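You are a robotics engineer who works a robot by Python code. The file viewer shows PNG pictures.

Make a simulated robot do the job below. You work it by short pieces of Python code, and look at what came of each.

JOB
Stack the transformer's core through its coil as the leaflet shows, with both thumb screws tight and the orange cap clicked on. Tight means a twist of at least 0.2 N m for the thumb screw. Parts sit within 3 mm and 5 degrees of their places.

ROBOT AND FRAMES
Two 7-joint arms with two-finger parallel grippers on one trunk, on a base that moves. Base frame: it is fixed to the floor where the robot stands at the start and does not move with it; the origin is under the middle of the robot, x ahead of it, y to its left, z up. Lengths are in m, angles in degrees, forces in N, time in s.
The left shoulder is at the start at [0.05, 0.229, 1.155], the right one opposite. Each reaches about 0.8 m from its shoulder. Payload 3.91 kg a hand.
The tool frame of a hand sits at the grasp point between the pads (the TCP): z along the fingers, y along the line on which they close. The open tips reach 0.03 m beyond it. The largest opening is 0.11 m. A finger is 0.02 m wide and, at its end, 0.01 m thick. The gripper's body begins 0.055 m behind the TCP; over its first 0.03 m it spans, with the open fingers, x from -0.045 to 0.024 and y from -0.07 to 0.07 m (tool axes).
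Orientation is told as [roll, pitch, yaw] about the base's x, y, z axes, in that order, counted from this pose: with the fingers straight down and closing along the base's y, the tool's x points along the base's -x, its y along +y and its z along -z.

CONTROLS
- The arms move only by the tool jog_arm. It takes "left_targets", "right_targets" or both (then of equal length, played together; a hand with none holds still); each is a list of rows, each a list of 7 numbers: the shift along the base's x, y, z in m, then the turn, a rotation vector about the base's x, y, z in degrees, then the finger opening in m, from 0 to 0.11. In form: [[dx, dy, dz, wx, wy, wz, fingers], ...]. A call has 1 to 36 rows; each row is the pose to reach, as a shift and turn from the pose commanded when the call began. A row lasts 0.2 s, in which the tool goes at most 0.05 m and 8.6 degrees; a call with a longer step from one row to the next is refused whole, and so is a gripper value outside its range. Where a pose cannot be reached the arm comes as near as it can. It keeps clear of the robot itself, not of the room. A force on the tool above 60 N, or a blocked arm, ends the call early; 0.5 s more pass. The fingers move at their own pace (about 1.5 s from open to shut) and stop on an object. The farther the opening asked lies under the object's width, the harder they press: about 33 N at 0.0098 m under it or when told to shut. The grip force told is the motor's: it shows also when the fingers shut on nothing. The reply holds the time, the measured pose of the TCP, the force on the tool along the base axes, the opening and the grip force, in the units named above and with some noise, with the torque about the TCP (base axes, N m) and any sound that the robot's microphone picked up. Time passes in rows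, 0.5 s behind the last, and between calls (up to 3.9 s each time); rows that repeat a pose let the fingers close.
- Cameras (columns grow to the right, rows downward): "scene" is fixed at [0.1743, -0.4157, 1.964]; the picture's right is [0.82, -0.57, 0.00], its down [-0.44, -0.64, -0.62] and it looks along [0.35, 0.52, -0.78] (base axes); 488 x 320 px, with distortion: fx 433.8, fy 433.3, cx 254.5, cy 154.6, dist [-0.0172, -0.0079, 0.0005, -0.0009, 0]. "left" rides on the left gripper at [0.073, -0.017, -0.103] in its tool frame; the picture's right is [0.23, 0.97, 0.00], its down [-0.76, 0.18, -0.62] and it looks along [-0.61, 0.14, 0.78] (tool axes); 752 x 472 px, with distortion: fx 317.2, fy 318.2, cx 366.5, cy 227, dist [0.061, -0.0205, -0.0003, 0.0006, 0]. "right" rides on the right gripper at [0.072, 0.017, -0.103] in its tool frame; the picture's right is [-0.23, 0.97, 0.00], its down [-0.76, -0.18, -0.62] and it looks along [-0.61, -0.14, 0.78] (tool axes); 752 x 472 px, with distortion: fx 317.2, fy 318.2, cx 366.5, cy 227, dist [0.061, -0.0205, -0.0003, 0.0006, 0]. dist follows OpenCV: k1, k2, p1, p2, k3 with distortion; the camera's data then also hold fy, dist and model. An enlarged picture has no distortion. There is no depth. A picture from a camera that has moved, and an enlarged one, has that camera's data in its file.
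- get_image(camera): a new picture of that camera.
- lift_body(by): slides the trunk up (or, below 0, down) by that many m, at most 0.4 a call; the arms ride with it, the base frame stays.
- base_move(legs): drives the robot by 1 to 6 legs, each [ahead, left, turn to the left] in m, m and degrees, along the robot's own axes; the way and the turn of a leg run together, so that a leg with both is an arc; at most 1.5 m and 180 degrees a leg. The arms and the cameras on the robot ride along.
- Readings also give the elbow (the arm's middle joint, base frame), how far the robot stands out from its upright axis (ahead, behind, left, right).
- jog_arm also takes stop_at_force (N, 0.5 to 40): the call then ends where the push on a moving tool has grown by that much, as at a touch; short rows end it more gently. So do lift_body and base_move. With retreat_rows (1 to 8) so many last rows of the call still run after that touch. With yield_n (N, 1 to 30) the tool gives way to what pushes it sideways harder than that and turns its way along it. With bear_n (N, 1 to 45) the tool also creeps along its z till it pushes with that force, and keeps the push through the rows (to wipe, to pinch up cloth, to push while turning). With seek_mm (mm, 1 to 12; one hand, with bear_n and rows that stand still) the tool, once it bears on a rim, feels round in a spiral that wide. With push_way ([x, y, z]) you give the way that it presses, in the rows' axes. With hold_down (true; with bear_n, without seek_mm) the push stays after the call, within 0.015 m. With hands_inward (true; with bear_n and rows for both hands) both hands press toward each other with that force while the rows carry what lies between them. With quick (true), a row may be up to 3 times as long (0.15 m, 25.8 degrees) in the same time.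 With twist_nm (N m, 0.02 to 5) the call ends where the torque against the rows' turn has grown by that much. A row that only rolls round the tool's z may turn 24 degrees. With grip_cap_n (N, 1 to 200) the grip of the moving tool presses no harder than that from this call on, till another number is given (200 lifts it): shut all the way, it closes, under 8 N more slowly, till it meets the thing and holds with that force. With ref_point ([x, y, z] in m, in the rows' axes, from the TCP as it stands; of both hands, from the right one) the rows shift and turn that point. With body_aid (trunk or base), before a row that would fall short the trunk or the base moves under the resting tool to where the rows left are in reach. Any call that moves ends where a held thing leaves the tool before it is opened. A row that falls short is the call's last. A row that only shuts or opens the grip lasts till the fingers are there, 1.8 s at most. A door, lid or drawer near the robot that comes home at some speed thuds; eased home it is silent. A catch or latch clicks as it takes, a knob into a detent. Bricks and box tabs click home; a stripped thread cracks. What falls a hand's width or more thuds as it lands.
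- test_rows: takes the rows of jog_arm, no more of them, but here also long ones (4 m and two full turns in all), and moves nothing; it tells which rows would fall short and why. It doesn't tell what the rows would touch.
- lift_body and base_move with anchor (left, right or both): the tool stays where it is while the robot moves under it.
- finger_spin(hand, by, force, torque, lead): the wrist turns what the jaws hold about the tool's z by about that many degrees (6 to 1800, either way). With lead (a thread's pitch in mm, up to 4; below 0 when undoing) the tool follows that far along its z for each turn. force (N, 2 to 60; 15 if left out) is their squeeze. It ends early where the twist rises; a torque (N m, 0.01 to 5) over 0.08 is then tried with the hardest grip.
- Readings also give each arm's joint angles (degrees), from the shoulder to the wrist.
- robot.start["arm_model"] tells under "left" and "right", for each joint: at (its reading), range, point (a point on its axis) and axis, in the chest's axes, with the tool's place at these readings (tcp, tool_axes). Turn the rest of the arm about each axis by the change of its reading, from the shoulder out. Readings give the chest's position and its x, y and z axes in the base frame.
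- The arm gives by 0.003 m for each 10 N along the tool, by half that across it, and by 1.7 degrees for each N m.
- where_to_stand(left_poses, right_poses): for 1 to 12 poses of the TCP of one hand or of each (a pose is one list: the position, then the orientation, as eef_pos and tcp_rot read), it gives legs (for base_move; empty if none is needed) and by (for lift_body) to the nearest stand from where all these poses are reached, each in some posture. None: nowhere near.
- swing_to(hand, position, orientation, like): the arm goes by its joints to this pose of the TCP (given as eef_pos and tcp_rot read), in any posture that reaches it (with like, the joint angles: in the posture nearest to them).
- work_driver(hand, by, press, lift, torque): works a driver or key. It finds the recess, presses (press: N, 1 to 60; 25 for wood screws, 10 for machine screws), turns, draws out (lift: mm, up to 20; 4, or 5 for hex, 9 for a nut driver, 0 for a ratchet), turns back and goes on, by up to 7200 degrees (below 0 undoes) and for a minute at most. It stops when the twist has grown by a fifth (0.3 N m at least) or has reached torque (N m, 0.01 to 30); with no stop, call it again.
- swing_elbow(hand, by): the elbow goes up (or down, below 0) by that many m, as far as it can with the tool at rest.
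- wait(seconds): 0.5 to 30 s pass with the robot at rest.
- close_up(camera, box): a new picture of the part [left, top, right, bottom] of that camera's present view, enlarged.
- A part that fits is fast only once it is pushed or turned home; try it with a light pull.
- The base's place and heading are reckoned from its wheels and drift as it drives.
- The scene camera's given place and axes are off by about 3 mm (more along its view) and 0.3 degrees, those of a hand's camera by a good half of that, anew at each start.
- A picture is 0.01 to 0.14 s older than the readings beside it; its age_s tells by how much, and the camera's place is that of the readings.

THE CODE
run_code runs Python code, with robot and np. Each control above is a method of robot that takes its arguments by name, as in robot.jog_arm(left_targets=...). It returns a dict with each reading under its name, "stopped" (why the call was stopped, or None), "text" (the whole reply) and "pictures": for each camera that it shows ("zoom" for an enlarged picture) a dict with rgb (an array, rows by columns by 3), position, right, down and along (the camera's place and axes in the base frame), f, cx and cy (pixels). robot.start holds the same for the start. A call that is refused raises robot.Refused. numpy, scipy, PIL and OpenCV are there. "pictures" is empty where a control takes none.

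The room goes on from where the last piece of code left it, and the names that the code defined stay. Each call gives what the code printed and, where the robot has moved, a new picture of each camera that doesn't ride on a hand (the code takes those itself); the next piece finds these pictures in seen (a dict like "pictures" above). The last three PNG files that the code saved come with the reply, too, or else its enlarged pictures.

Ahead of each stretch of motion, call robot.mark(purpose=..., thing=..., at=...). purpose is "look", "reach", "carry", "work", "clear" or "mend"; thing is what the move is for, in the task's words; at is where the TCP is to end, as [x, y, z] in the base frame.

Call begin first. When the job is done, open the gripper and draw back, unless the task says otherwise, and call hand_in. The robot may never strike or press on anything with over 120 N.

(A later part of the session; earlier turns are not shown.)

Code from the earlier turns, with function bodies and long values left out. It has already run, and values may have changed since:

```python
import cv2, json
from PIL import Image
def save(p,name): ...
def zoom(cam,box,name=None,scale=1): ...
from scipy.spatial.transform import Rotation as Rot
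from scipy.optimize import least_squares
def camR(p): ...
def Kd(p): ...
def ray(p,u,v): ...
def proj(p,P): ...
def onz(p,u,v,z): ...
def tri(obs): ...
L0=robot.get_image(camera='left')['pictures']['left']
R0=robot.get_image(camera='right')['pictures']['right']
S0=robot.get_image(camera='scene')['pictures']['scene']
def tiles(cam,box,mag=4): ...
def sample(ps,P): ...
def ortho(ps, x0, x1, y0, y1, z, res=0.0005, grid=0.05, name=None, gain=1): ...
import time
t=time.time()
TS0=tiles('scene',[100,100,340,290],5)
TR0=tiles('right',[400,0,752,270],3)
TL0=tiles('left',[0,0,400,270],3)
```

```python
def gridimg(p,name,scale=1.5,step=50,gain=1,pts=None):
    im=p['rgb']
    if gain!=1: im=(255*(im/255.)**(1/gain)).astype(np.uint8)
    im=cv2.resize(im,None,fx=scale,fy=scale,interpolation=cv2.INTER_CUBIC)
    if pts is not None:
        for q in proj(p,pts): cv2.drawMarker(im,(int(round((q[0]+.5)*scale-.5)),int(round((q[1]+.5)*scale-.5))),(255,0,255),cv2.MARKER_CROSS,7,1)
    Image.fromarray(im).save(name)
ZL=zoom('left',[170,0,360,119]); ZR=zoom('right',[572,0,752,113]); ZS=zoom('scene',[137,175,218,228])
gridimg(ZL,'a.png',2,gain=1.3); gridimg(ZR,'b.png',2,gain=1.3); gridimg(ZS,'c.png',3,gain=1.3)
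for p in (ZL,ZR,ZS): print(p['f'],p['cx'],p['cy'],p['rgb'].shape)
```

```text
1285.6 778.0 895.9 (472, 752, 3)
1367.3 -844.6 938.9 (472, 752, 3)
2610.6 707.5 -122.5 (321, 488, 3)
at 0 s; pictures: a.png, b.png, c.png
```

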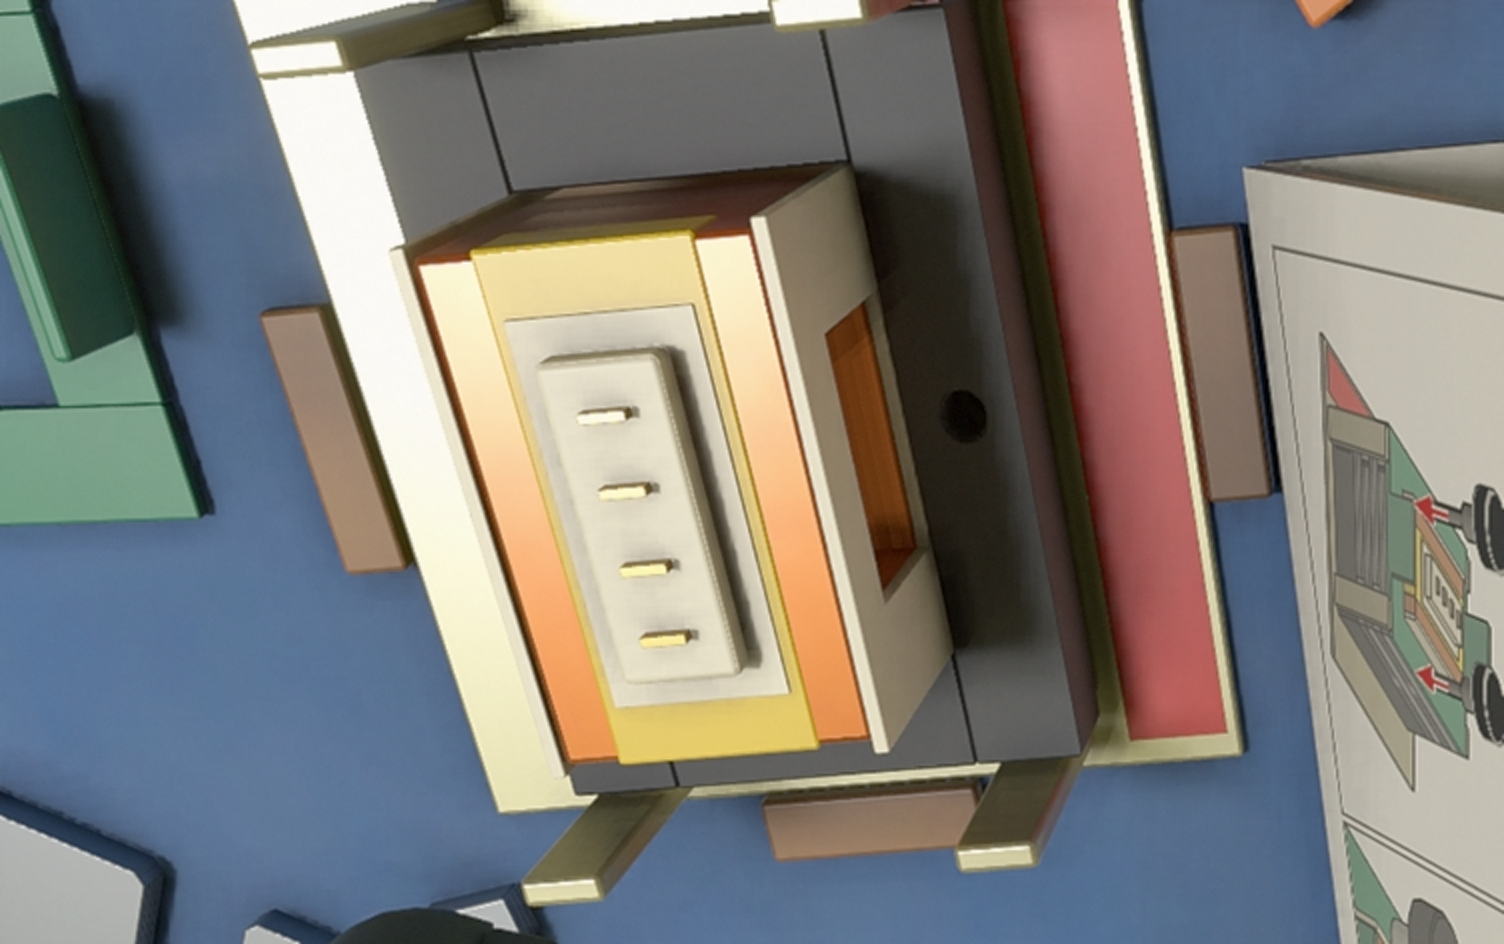

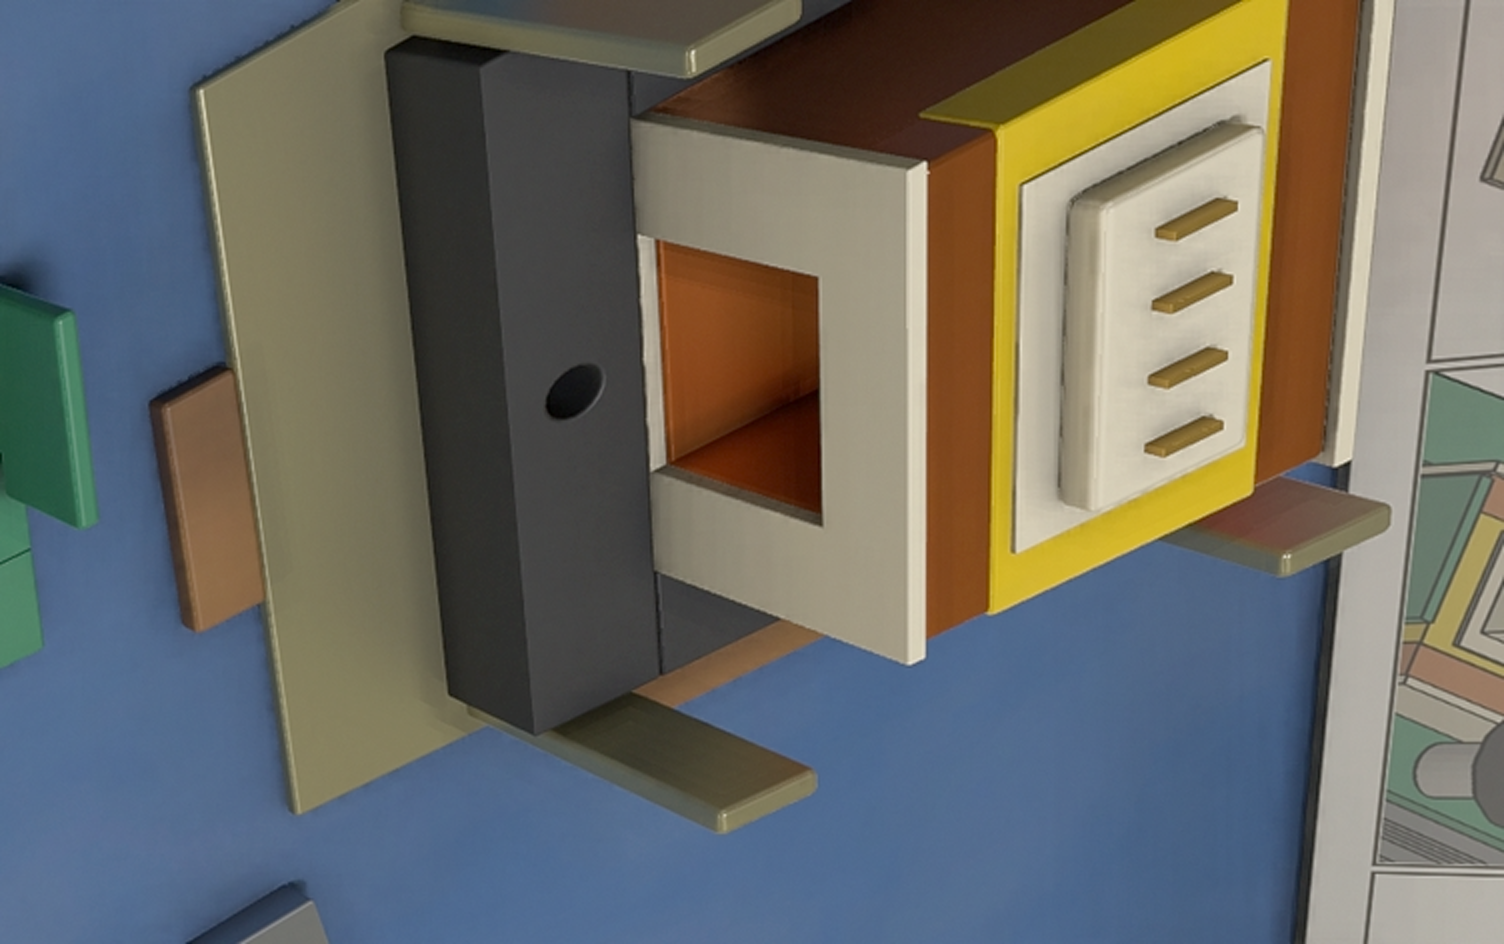

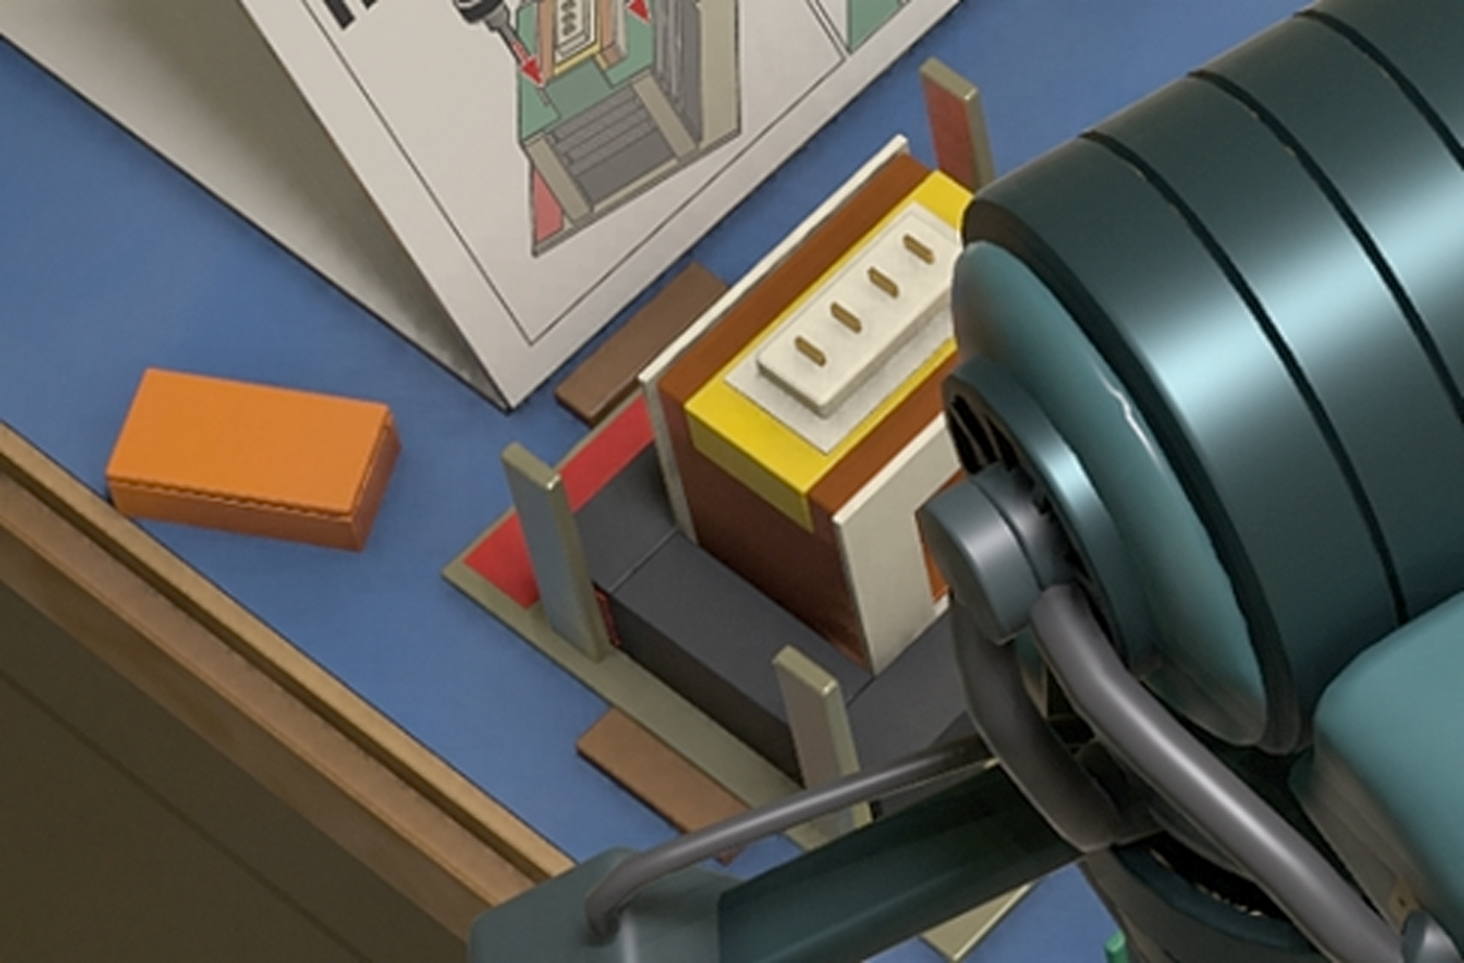

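```python
def sc(u,v,s): return ((u+.5)/s-.5,(v+.5)/s-.5)
OBS=[] # name, cam, pic, u, v
def add(cam,p,s,d):
    for k,(u,v) in d.items(): OBS.append((k,cam,p,*sc(u,v,s)))
add('left',ZL,2,dict(pNR=(302,57),pFR=(562,891),pFL=(996,856),fLN=(763,216),fLF=(888,751),fRN=(391,250),fRF=(556,778),bFR=(498,812),wNR=(505,320),wNL=(693,305),wFL=(789,693),wFR=(616,706),dFR=(577,793),p1=(583,417),p2=(603,493),p3=(626,570),p4=(644,640),leaf=(1245,170)))
add('right',ZR,2,dict(pNR=(742,22),pFR=(770,803),pFL=(1336,540),fRN=(908,168),fRF=(910,664),fLF=(1350,464),bNR=(197,92),bFR=(297,813),wNR=(1023,184),wNL=(1270,60),wFR=(1016,552),dFR=(534,734),p1=(1234,205),p2=(1229,279),p3=(1224,355),p4=(1219,425)))
add('scene',ZS,3,dict(pNR=(806,671),pFL=(950,80),fLN=(640,378),fLF=(901,135),fRN=(838,521),bNR=(958,958),wNL=(725,379),wNR=(825,453),wFL=(916,201),p1=(800,341),p2=(837,307),p3=(873,274),p4=(909,240),leaf=(511,408)))
def addo(cam,ps,d):
    for k,(c,r) in d.items():
        P=np.array([0.85-r*0.0006,0.6-c*0.0006,0.803]); p=ps[0]; OBS.append((k,cam,p,*proj(p,P)[0]))
addo('scene',TS0,dict(I1=(354,422),I3=(855.5,507),E3=(560,293.5),gN=(745.5,766.5),E4=(703,490.5)))
addo('right',TR0,dict(I1=(350.5,424),I2=(534.5,514),I3=(853,506.5),gF=(716,666),gN=(743,768)))
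addo('left',TL0,dict(I1=(357.5,431),I2=(540,521),I3=(857,513.5),E3=(561.5,302.5),gF=(714,671.5),E4=(705,498)))
CAL={c:np.zeros(6) for c in ('left','right','scene')}   # in the camera's own axes: shift m, rotvec rad
def fix(p,cam,c=None):
    if p.get('fixed'): return p
    c=CAL[cam] if c is None else c
    R=camR(p); q=dict(p); q['position']=np.array(p['position'])+R@c[:3]; R2=R@Rot.from_rotvec(c[3:]).as_matrix()
    q['right'],q['down'],q['along']=R2.T; q['fixed']=True; return q
names=sorted({o[0] for o in OBS})
P0={n:tri([(o[2],o[3],o[4]) for o in OBS if o[0]==n])[0] for n in names}
cams=['left','right','scene']
def res(x):
    c={k:x[6*i:6*i+6] for i,k in enumerate(cams)}; P={n:x[18+3*i:21+3*i] for i,n in enumerate(names)}
    r=[]
    for n,cam,p,u,v in OBS:
        q=fix(p,cam,c[cam]); d=np.linalg.norm(P[n]-q['position'])
        r+=list((proj(q,P[n])[0]-[u,v])/p['f']*d/0.0003)
    for k in cams:
        s=1 if k=='scene' else 0.6
        r+=list(c[k][:3]/(0.002*s)*[1,1,0.6])+list(c[k][3:]/np.radians(0.25*s))
    r+=[(P[a][2]-P['I1'][2])/0.0002 for a in ('I2','I3','E3','E4')]
    r+=[(P[a][2]-P['wNR'][2])/0.0002 for a in ('wNL','wFL','wFR')]
    return np.array(r)
x0=np.concatenate([np.zeros(18)]+[P0[n] for n in names])
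s=least_squares(res,x0,loss='soft_l1',x_scale=0.001)
for i,k in enumerate(cams): CAL[k]=s.x[6*i:6*i+6]; print(k,CAL[k][:3]*1000,np.degrees(CAL[k][3:]))
PT={n:s.x[18+3*i:21+3*i] for i,n in enumerate(names)}
print(np.abs(s.fun[:2*len(OBS)]).mean(),np.abs(s.fun[:2*len(OBS)]).max())
for n in names: print(n,PT[n])
```

```text
left [ 0.1521  1.0483 -0.835 ] [-0.1524  0.0801  0.0033]
right [-0.7012 -0.532   1.3428] [0.1545 0.0005 0.0339]
scene [-0.8717 -0.2355  1.5718] [-0.0491 -0.0824 -0.1316]
0.5630344927025546 4.589815166453224
E3 [0.6705 0.2641 0.8042]
E4 [0.5528 0.178  0.8042]
I1 [0.593  0.3867 0.8042]
I2 [0.5391 0.2769 0.8042]
I3 [0.5433 0.0869 0.8042]
bFR [0.4809 0.2614 0.7993]
bNR [0.376  0.2279 0.8001]
dFR [0.467  0.2799 0.8198]
fLF [0.4332 0.3347 0.8679]
fLN [0.3734 0.3157 0.8678]
fRF [0.447  0.2909 0.8676]
fRN [0.3874 0.272  0.8677]
gF [0.45   0.1704 0.8002]
gN [0.3883 0.1537 0.8016]
leaf [0.3641 0.3666 0.8022]
p1 [0.3961 0.2985 0.881 ]
p2 [0.4043 0.301  0.8812]
p3 [0.4125 0.3037 0.8809]
p4 [0.4206 0.306  0.8811]
pFL [0.4484 0.3486 0.8555]
pFR [0.4677 0.2881 0.8559]
pNR [0.3715 0.2582 0.8549]
wFL [0.4284 0.3213 0.8678]
wFR [0.4354 0.2989 0.8679]
wNL [0.3851 0.3078 0.8678]
wNR [0.392  0.2853 0.8678]
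at 0 s; pictures: none, as the robot has not moved
```

```python
C=(PT['fLF']+PT['fLN']+PT['fRF']+PT['fRN'])/4
d=(PT['fLF']-PT['fLN'])+(PT['fRF']-PT['fRN'])+(PT['wFL']-PT['wNL'])+(PT['wFR']-PT['wNR'])+(PT['pFR']-PT['pNR'])
TH=np.arctan2(d[1],d[0]); print(C,np.degrees(TH))
U=np.array([np.cos(TH),np.sin(TH),0]);V=np.array([-np.sin(TH),np.cos(TH),0]);Z=np.array([0,0,1.])
C[2]=0
def loc(P): P=np.array(P)-C; return np.array([P@U,P@V,P[2]])
for n in names: print(n,loc(PT[n])*1000)
fL,fR,fS=fix(ZL,'left'),fix(ZR,'right'),fix(ZS,'scene')
def onplane(p,u,v,n,d0):
    o,w=ray(p,u,v); return o+w*(d0-o@n)/(w@n)
vr=loc(PT['fRN'])[1]
for nm,(u,v) in dict(wtn=(819,277),wtf=(822,526),wbn=(638,236),wbf=(651,471),fbn=(632,119),fbf=(656,572)).items():
    print(nm,loc(onplane(fR,*sc(u,v,2),V,C@V+vr))*1000)
for nm,(u,v) in dict(hole=(575,391),dNR=(482,65),dFR=(534,734),dFRi=(662,672)).items(): print(nm,loc(onz(fR,*sc(u,v,2),0.8198))*1000)
for nm,(u,v) in dict(hole=(964,416),dFL=(1078,755),dNL=(943,9),dFR=(577,793)).items(): print(nm,loc(onz(fL,*sc(u,v,2),0.8198))*1000)
for nm,(u,v) in dict(a=(524,881),b=(599,877),c=(601,899),d=(526,903),e=(957,846),f=(1034,843),g=(1036,866),h=(959,870),i=(252,46),j=(341,38),k=(352,69),l=(260,77)).items(): print(nm,loc(onz(fL,*sc(u,v,2),0.8555))*1000)
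# leaflet's top near corner
print('leaf top',loc(tri([(fix(S0,'scene'),114.3,120.3),(fix(L0,'left'),591,65)])[0])*1000)
print('leaf bottom far',loc(tri([(fix(TS0[0],'scene'),*proj(TS0[0],[0.85-141*0.0006,0.6-186*0.0006,0.803])[0]),(fix(TR0[0],'right'),*proj(TR0[0],[0.85-146*0.0006,0.6-182*0.0006,0.803])[0])])[0])*1000)
```

```text
[0.4103 0.3033 0.8677] 17.438002165068767
E3 [ 236.5042 -115.4351  804.179 ]
E4 [  98.4283 -162.2349  804.2273]
I1 [199.3175  24.724  804.1904]
I2 [114.9921 -63.809  804.1591]
I3 [  62.1172 -246.3289  804.2284]
bFR [ 54.7897 -61.1779 799.2545]
bNR [-55.2681 -61.7555 800.057 ]
dFR [ 47.098  -39.4062 819.8136]
fLF [ 31.2672  23.0279 867.8974]
fLN [-31.4228  22.874  867.7841]
fRF [ 31.3354 -22.8804 867.6051]
fRN [-31.1798 -23.0215 867.6816]
gF [  -1.9256 -138.6901  800.1589]
gN [ -65.7612 -136.1719  801.5569]
leaf [-25.1214  74.1913 802.1949]
p1 [-14.9242  -0.3317 881.0437]
p2 [ -6.4035  -0.4749 881.2096]
p3 [  2.2133  -0.3264 880.9233]
p4 [ 10.6847  -0.5102 881.1412]
pFL [ 49.9992  31.7836 855.507 ]
pFR [ 50.2142 -31.6917 855.9452]
pNR [-50.5261 -31.4537 854.9429]
wFL [ 22.6941  11.6975 867.7988]
wFR [ 22.6353 -11.7405 867.8543]
wNL [-22.7118  11.7805 867.8433]
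wNR [-22.8353 -11.7665 867.8212]
wtn [-15.9948 -23.0215 852.9602]
wtf [ 16.4299 -23.0215 852.686 ]
wbn [-15.9998 -23.0215 819.8688]
wbf [ 16.5177 -23.0215 819.9519]
fbn [-31.1092 -23.0215 819.9223]
fbf [ 31.5109 -23.0215 819.8647]
hole [  0.2235 -31.3131 819.8   ]
dNR [-47.3288 -39.0711 819.8   ]
dFR [ 47.2429 -39.3928 819.8   ]
dFRi [ 47.0646 -22.9058 819.8   ]
hole [ -0.2446  31.7852 819.8   ]
dFL [ 47.069   39.0834 819.8   ]
dNL [-47.4469  39.4105 819.8   ]
dFR [ 46.9386 -39.3166 819.8   ]
a [ 48.3298 -36.7685 855.5   ]
b [ 48.5702 -25.8094 855.5   ]
c [ 51.7052 -26.4921 855.5   ]
d [ 51.4664 -37.5105 855.5   ]
e [ 48.0445  26.592  855.5   ]
f [ 48.444   37.6594 855.5   ]
g [ 51.6943  37.2907 855.5   ]
h [ 51.436   26.1303 855.5   ]
i [-51.8956 -36.9153 855.5   ]
j [-51.8812 -25.9808 855.5   ]
k [-48.7641 -25.7992 855.5   ]
l [-48.8004 -37.1632 855.5   ]
leaf top [ -24.5722  222.4652 1060.9706]
leaf bottom far [393.3708  73.9376 799.4289]
at 0 s; pictures: none, as the robot has not moved
```

```python
zoom('scene',[0,130,290,320],'a.png',2.5)
zoom('right',[0,0,420,264],'b.png',1.5)
zoom('scene',[0,0,488,320],'c.png',2.5)
def W(u,v,z): return C+U*u/1000+V*v/1000+Z*z/1000
ps=[list(W(378,-47,827))+[0,0,-5],list(W(349,-222,827))+[0,0,-65],list(W(0,77,865))+[0,0,107],list(W(-58,101,830))+[0,0,-40],list(W(-42,32,852))+[0,0,17]]
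print(robot.where_to_stand(left_poses=ps))
```

```text
{'stopped': None, 'text': 'legs: [[0.15, 0.0, 0.0], [0.0, 0.0, -60.0]]\nby: -0.1', 'legs': [[0.15, 0.0, 0.0], [0.0, 0.0, -60.0]], 'by': -0.1, 'pictures': {}}
at 0 s; pictures: scene, a.png, b.png, c.png
```

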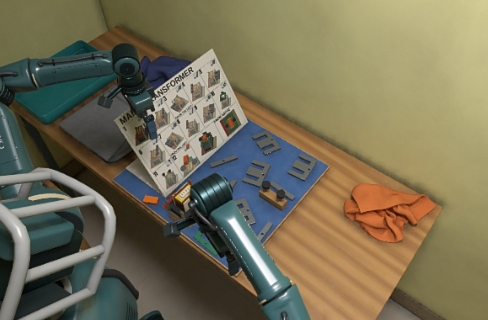

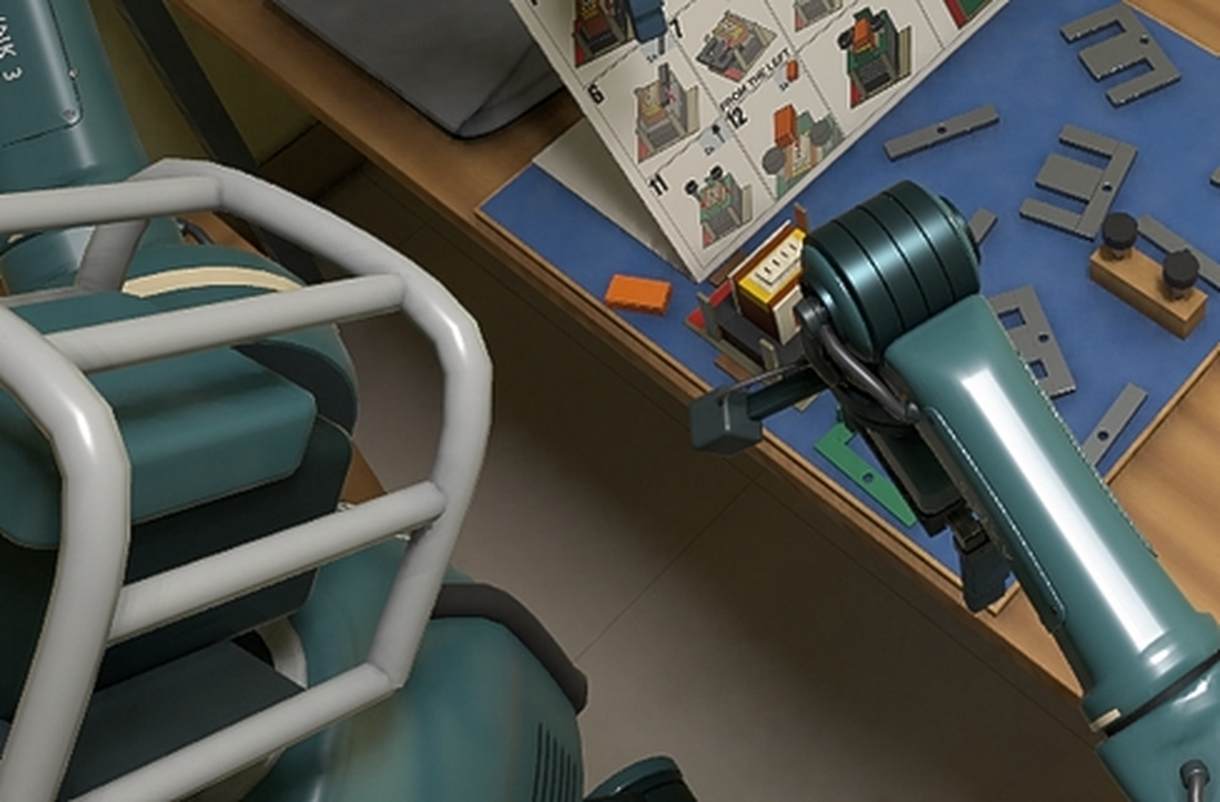

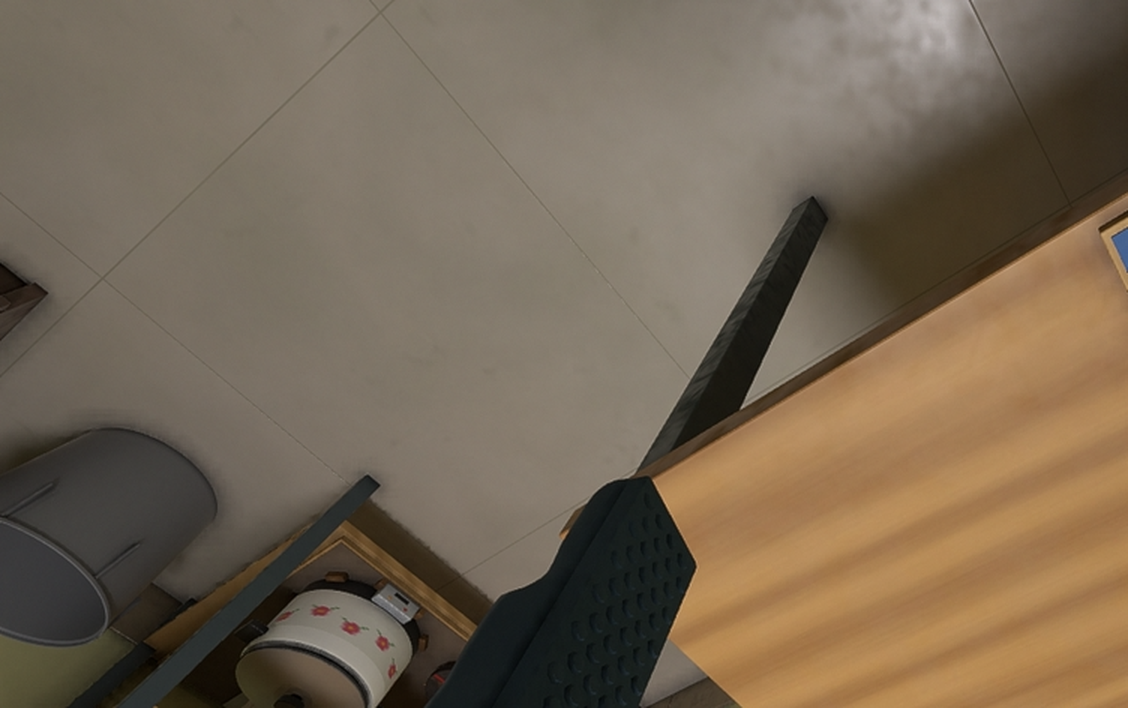

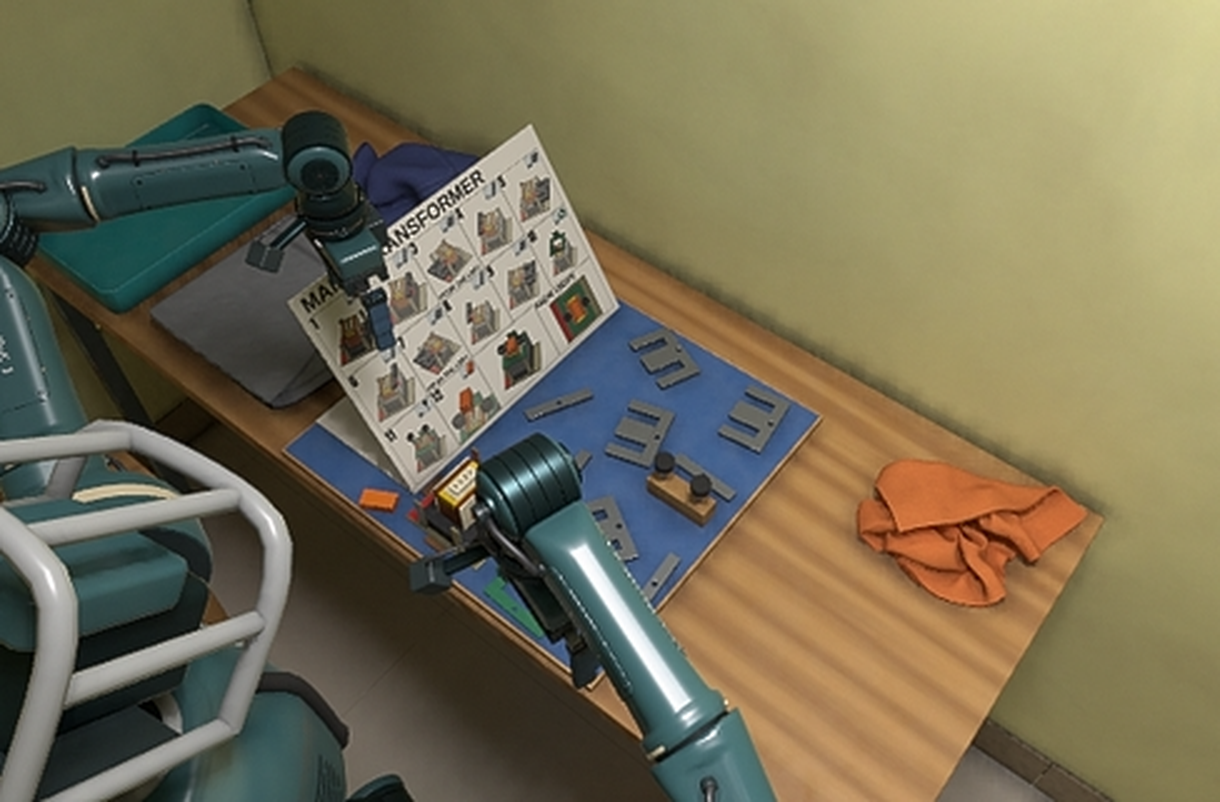

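```python
ZS2=zoom('scene',[245,165,326,218]); ZR2=zoom('right',[455,190,580,269]); ZS3=zoom('scene',[105,88,200,150])
gridimg(ZS2,'a.png',3,gain=1.3); gridimg(ZR2,'b.png',2,gain=1.3)
tcp=np.array(robot.start['left_eef_pos'])
pts=[tcp+[a,-0.065,b] for a in (-0.01,0.01) for b in (-0.03,0,0.03)]+[tcp+[a,-0.07,0.055] for a in (-0.024,0.045)]
gridimg(fix(ZS3,'scene'),'c.png',3,gain=1.5,pts=pts)
for px in [(139,295),(112,270),(165,312)]: print([onz(fix(S0,'scene'),*px,z) for z in (0.1,0.25)])
```

```text
[array([0.1516, 0.4483, 0.1   ]), array([0.1534, 0.3788, 0.25  ])]
[array([0.0994, 0.6235, 0.1   ]), array([0.1054, 0.5399, 0.25  ])]
[array([0.2119, 0.3179, 0.1   ]), array([0.2088, 0.2589, 0.25  ])]
at 0 s; pictures: a.png, b.png, c.png
```

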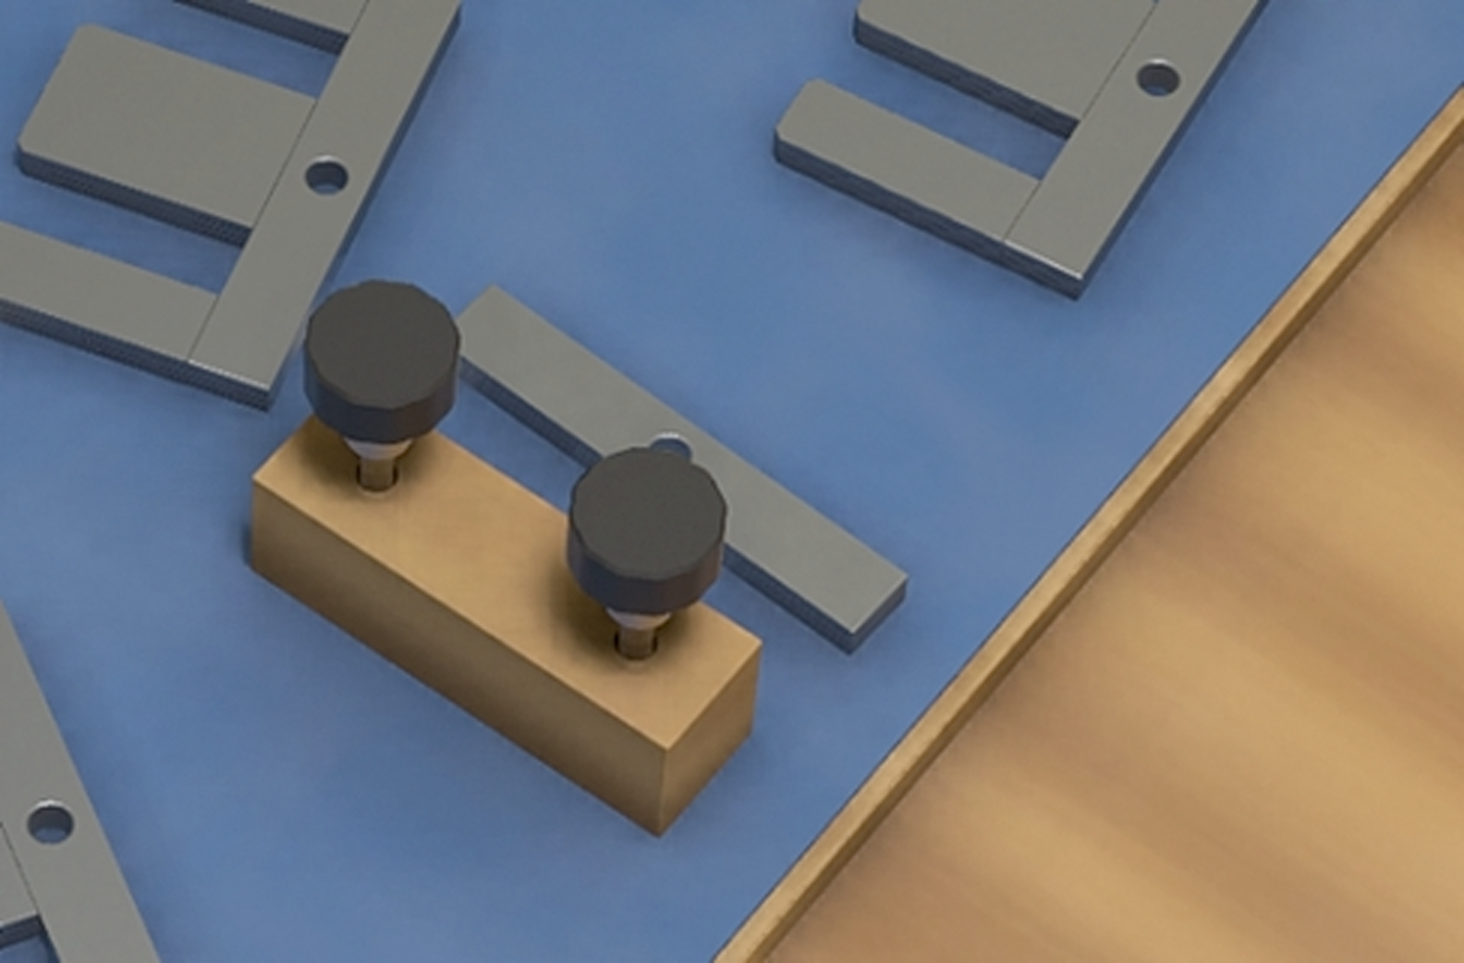

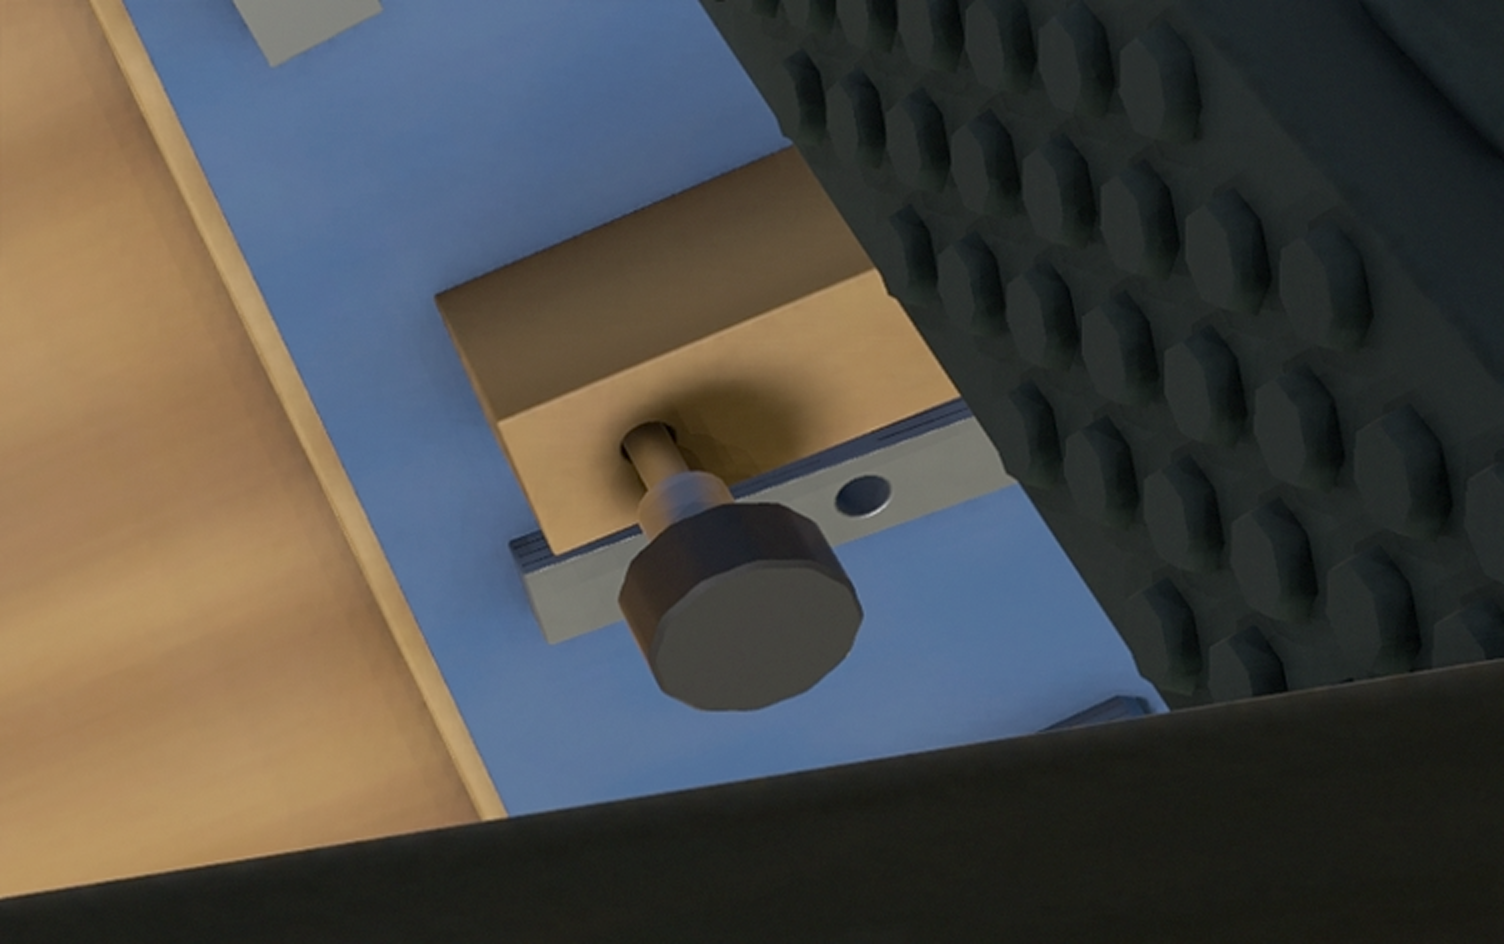

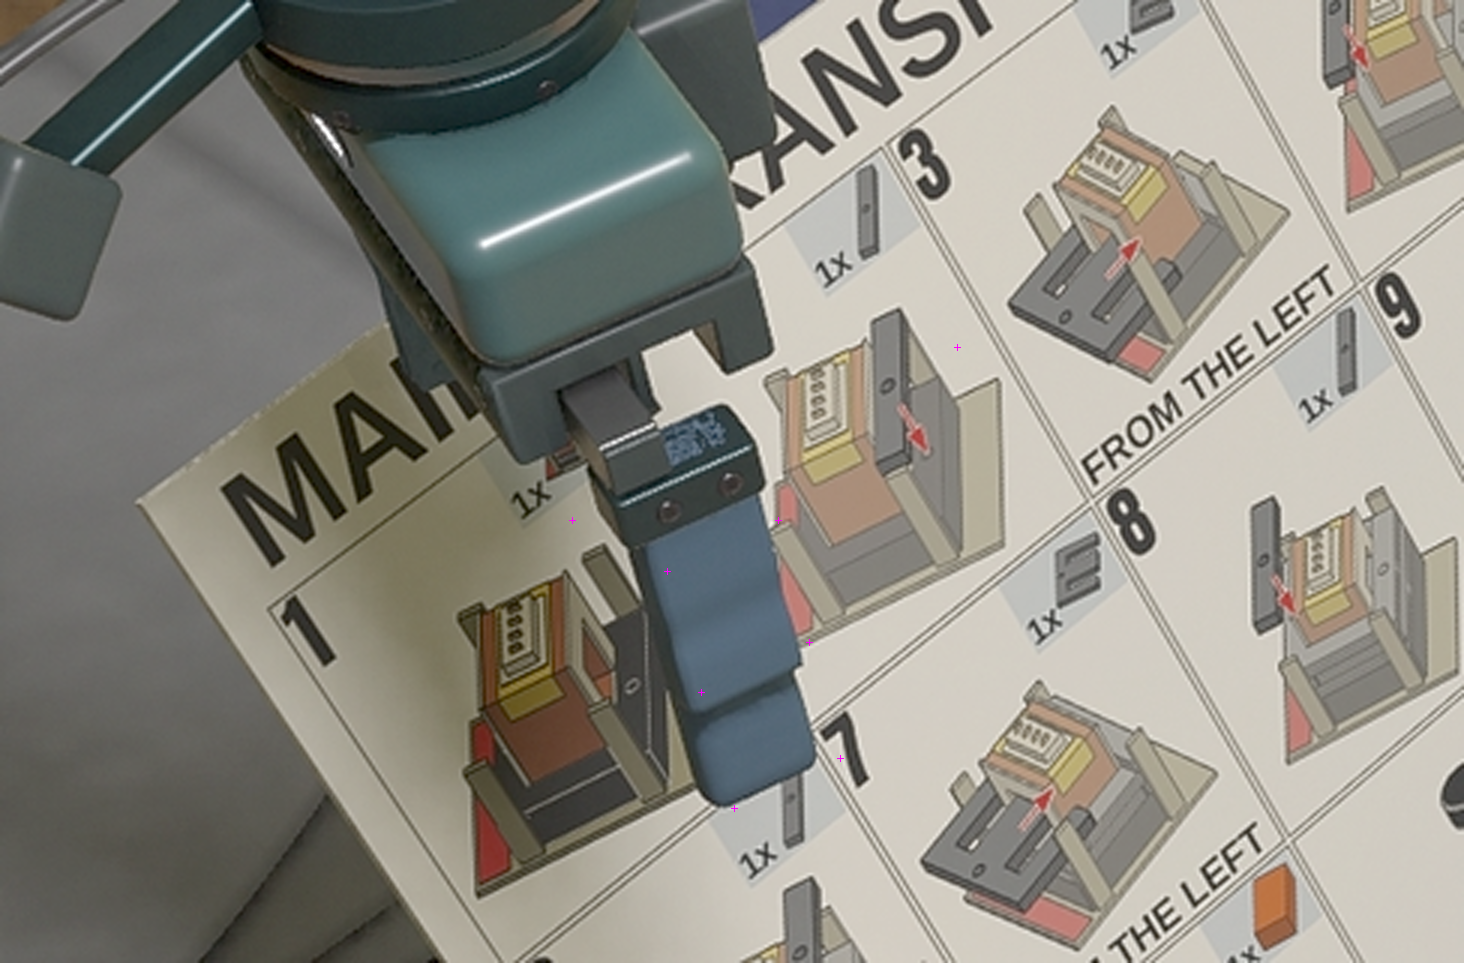

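```python
fS2,fR2=fix(ZS2,'scene'),fix(ZR2,'right')
for nm,a,b in [('headR',(648,517),(758,635)),('holeR',(636,644),(650,447)),('blk top near right',(666,750),(498,421)),('blk top far right',(762,641),(554,556)),('blk bottom near right',(659,837),(435,295)),('I4 top',(852,630),(524,573)),('I4 top far',(907,577),(552,644))]:
    P,e=tri([(fS2,*sc(*a,3)),(fR2,*sc(*b,2))]); print(nm,loc(P)*1000,e*1000)
    if nm=='headR': zh=P[2]
    if nm=='blk top near right': zb=P[2]
print('headL',loc(onz(fS2,*sc(383,346,3),zh))*1000, 'dia',np.linalg.norm(onz(fS2,*sc(306,346,3),zh)-onz(fS2,*sc(460,346,3),zh)))
print('holeL',loc(onz(fS2,*sc(377,476,3),zb))*1000,'blk left',loc(onz(fS2,*sc(252,476,3),zb))*1000)
print('I4 left',loc(onz(fS2,*sc(492,285,3),0.8042))*1000)
for z in (0.810,0.814,0.818):
    print(z,[loc(onz(fS,*sc(*a,3),z))*1000 for a in [(148,370),(390,405),(352,516),(106,474)]])
print([loc(onz(fS,*sc(*a,3),0.7962))*1000 for a in [(360,551),(401,447),(117,512)]])
print('table',[loc(onz(fix(S0,'scene'),*a,0.79))*1000 for a in [(442,206),(118,27),(378,319)]])
```

```text
headR [ 179.5832 -226.0716  864.654 ] [0.6038 0.6038]
holeR [ 178.946  -226.3703  826.2127] [0.4553 0.4553]
blk top near right [ 165.6029 -242.6496  824.6579] [0.1488 0.1488]
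blk top far right [ 193.1582 -242.9188  825.0511] [0.0514 0.0514]
blk bottom near right [ 166.4898 -242.3816  794.7416] [0.0365 0.0365]
I4 top [ 217.3702 -246.6577  802.1238] [0.1567 0.1567]
I4 top far [ 232.5656 -247.5228  802.4885] [0.3846 0.3846]
headL [ 179.297  -170.8067  864.654 ] dia 0.026184065472588492
holeL [ 179.3761 -170.5094  824.6579] blk left [ 165.8888 -153.4409  824.6579]
I4 left [ 236.2156 -153.7464  804.2   ]
0.81 [array([-62.085 , 125.2731, 810.    ]), array([-40.8895,  86.7199, 810.    ]), array([-60.8647,  75.307 , 810.    ]), array([-81.355 , 115.0321, 810.    ])]
0.814 [array([-63.3969, 122.7087, 814.    ]), array([-42.2749,  84.2892, 814.    ]), array([-62.1809,  72.916 , 814.    ]), array([-82.6   , 112.5032, 814.    ])]
0.818 [array([-64.7087, 120.1443, 818.    ]), array([-43.6604,  81.8586, 818.    ]), array([-63.497 ,  70.5249, 818.    ]), array([-83.8451, 109.9743, 818.    ])]
[array([-60.4524,  77.2319, 796.2   ]), array([-41.0393,  87.2033, 796.2   ]), array([-81.2334, 116.405 , 796.2   ])]
table [array([ 499.8246, -630.5334,  790.    ]), array([492.991 , 912.0738, 790.    ]), array([  58.5181, -640.1265,  790.    ])]
at 0 s; pictures: none, as the robot has not moved
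```

```python
R0m=np.diag([-1.,1,-1])
def toolR(rpy): return Rot.from_euler('xyz',rpy,degrees=True).as_matrix()@R0m
def T2W(st,hand,pts): return np.array(st[hand+'_eef_pos'])+np.atleast_2d(pts)@toolR(st[hand+'_tcp_rot']).T
Za=zoom('left',[90,90,300,250]); Zb=zoom('left',[440,150,650,310])
pts=T2W(robot.start,'left',[[a,b,c] for a in (-0.01,0.01) for b in (-0.065,-0.055,0.055,0.065) for c in (0.03,0.0,-0.03)])
gridimg(fix(Za,'left'),'a.png',1.6,gain=2,pts=pts); gridimg(fix(Zb,'left'),'b.png',1.6,gain=2,pts=pts)
AM=robot.start['arm_model']
def fk(hand,q):
    m=AM[hand]; R=np.eye(3); t=np.zeros(3); pts=[]
    for i in range(7):
        p=np.array(m['point'][i]); a=np.array(m['axis'][i],float); a/=np.linalg.norm(a)
        pts.append(R@p+t)
        Ri=Rot.from_rotvec(a*np.radians(q[i]-m['at'][i])).as_matrix()
        t=t+R@(p-Ri@p); R=R@Ri
    return R@np.array(m['tcp'])+t, R@np.array(m['tool_axes']).T, pts
q=[0,0,0,2,0,0,0]; p,R,pts=fk('left',q); print(p,R,np.linalg.norm(pts[5]-pts[1]))
q=[0,0,0,144,0,0,0]; p,R,pts=fk('left',q); print(p,np.linalg.norm(pts[5]-pts[1]))
```

```text
[ 0.0669  0.229  -0.8004] [[-0.9994 -0.0001  0.0346]
 [-0.0001  1.      0.0001]
 [-0.0346  0.0001 -0.9994]] 0.6106052356597425
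[0.3742 0.229  0.0746] 0.22679243835951407
at 0 s; pictures: a.png, b.png
```

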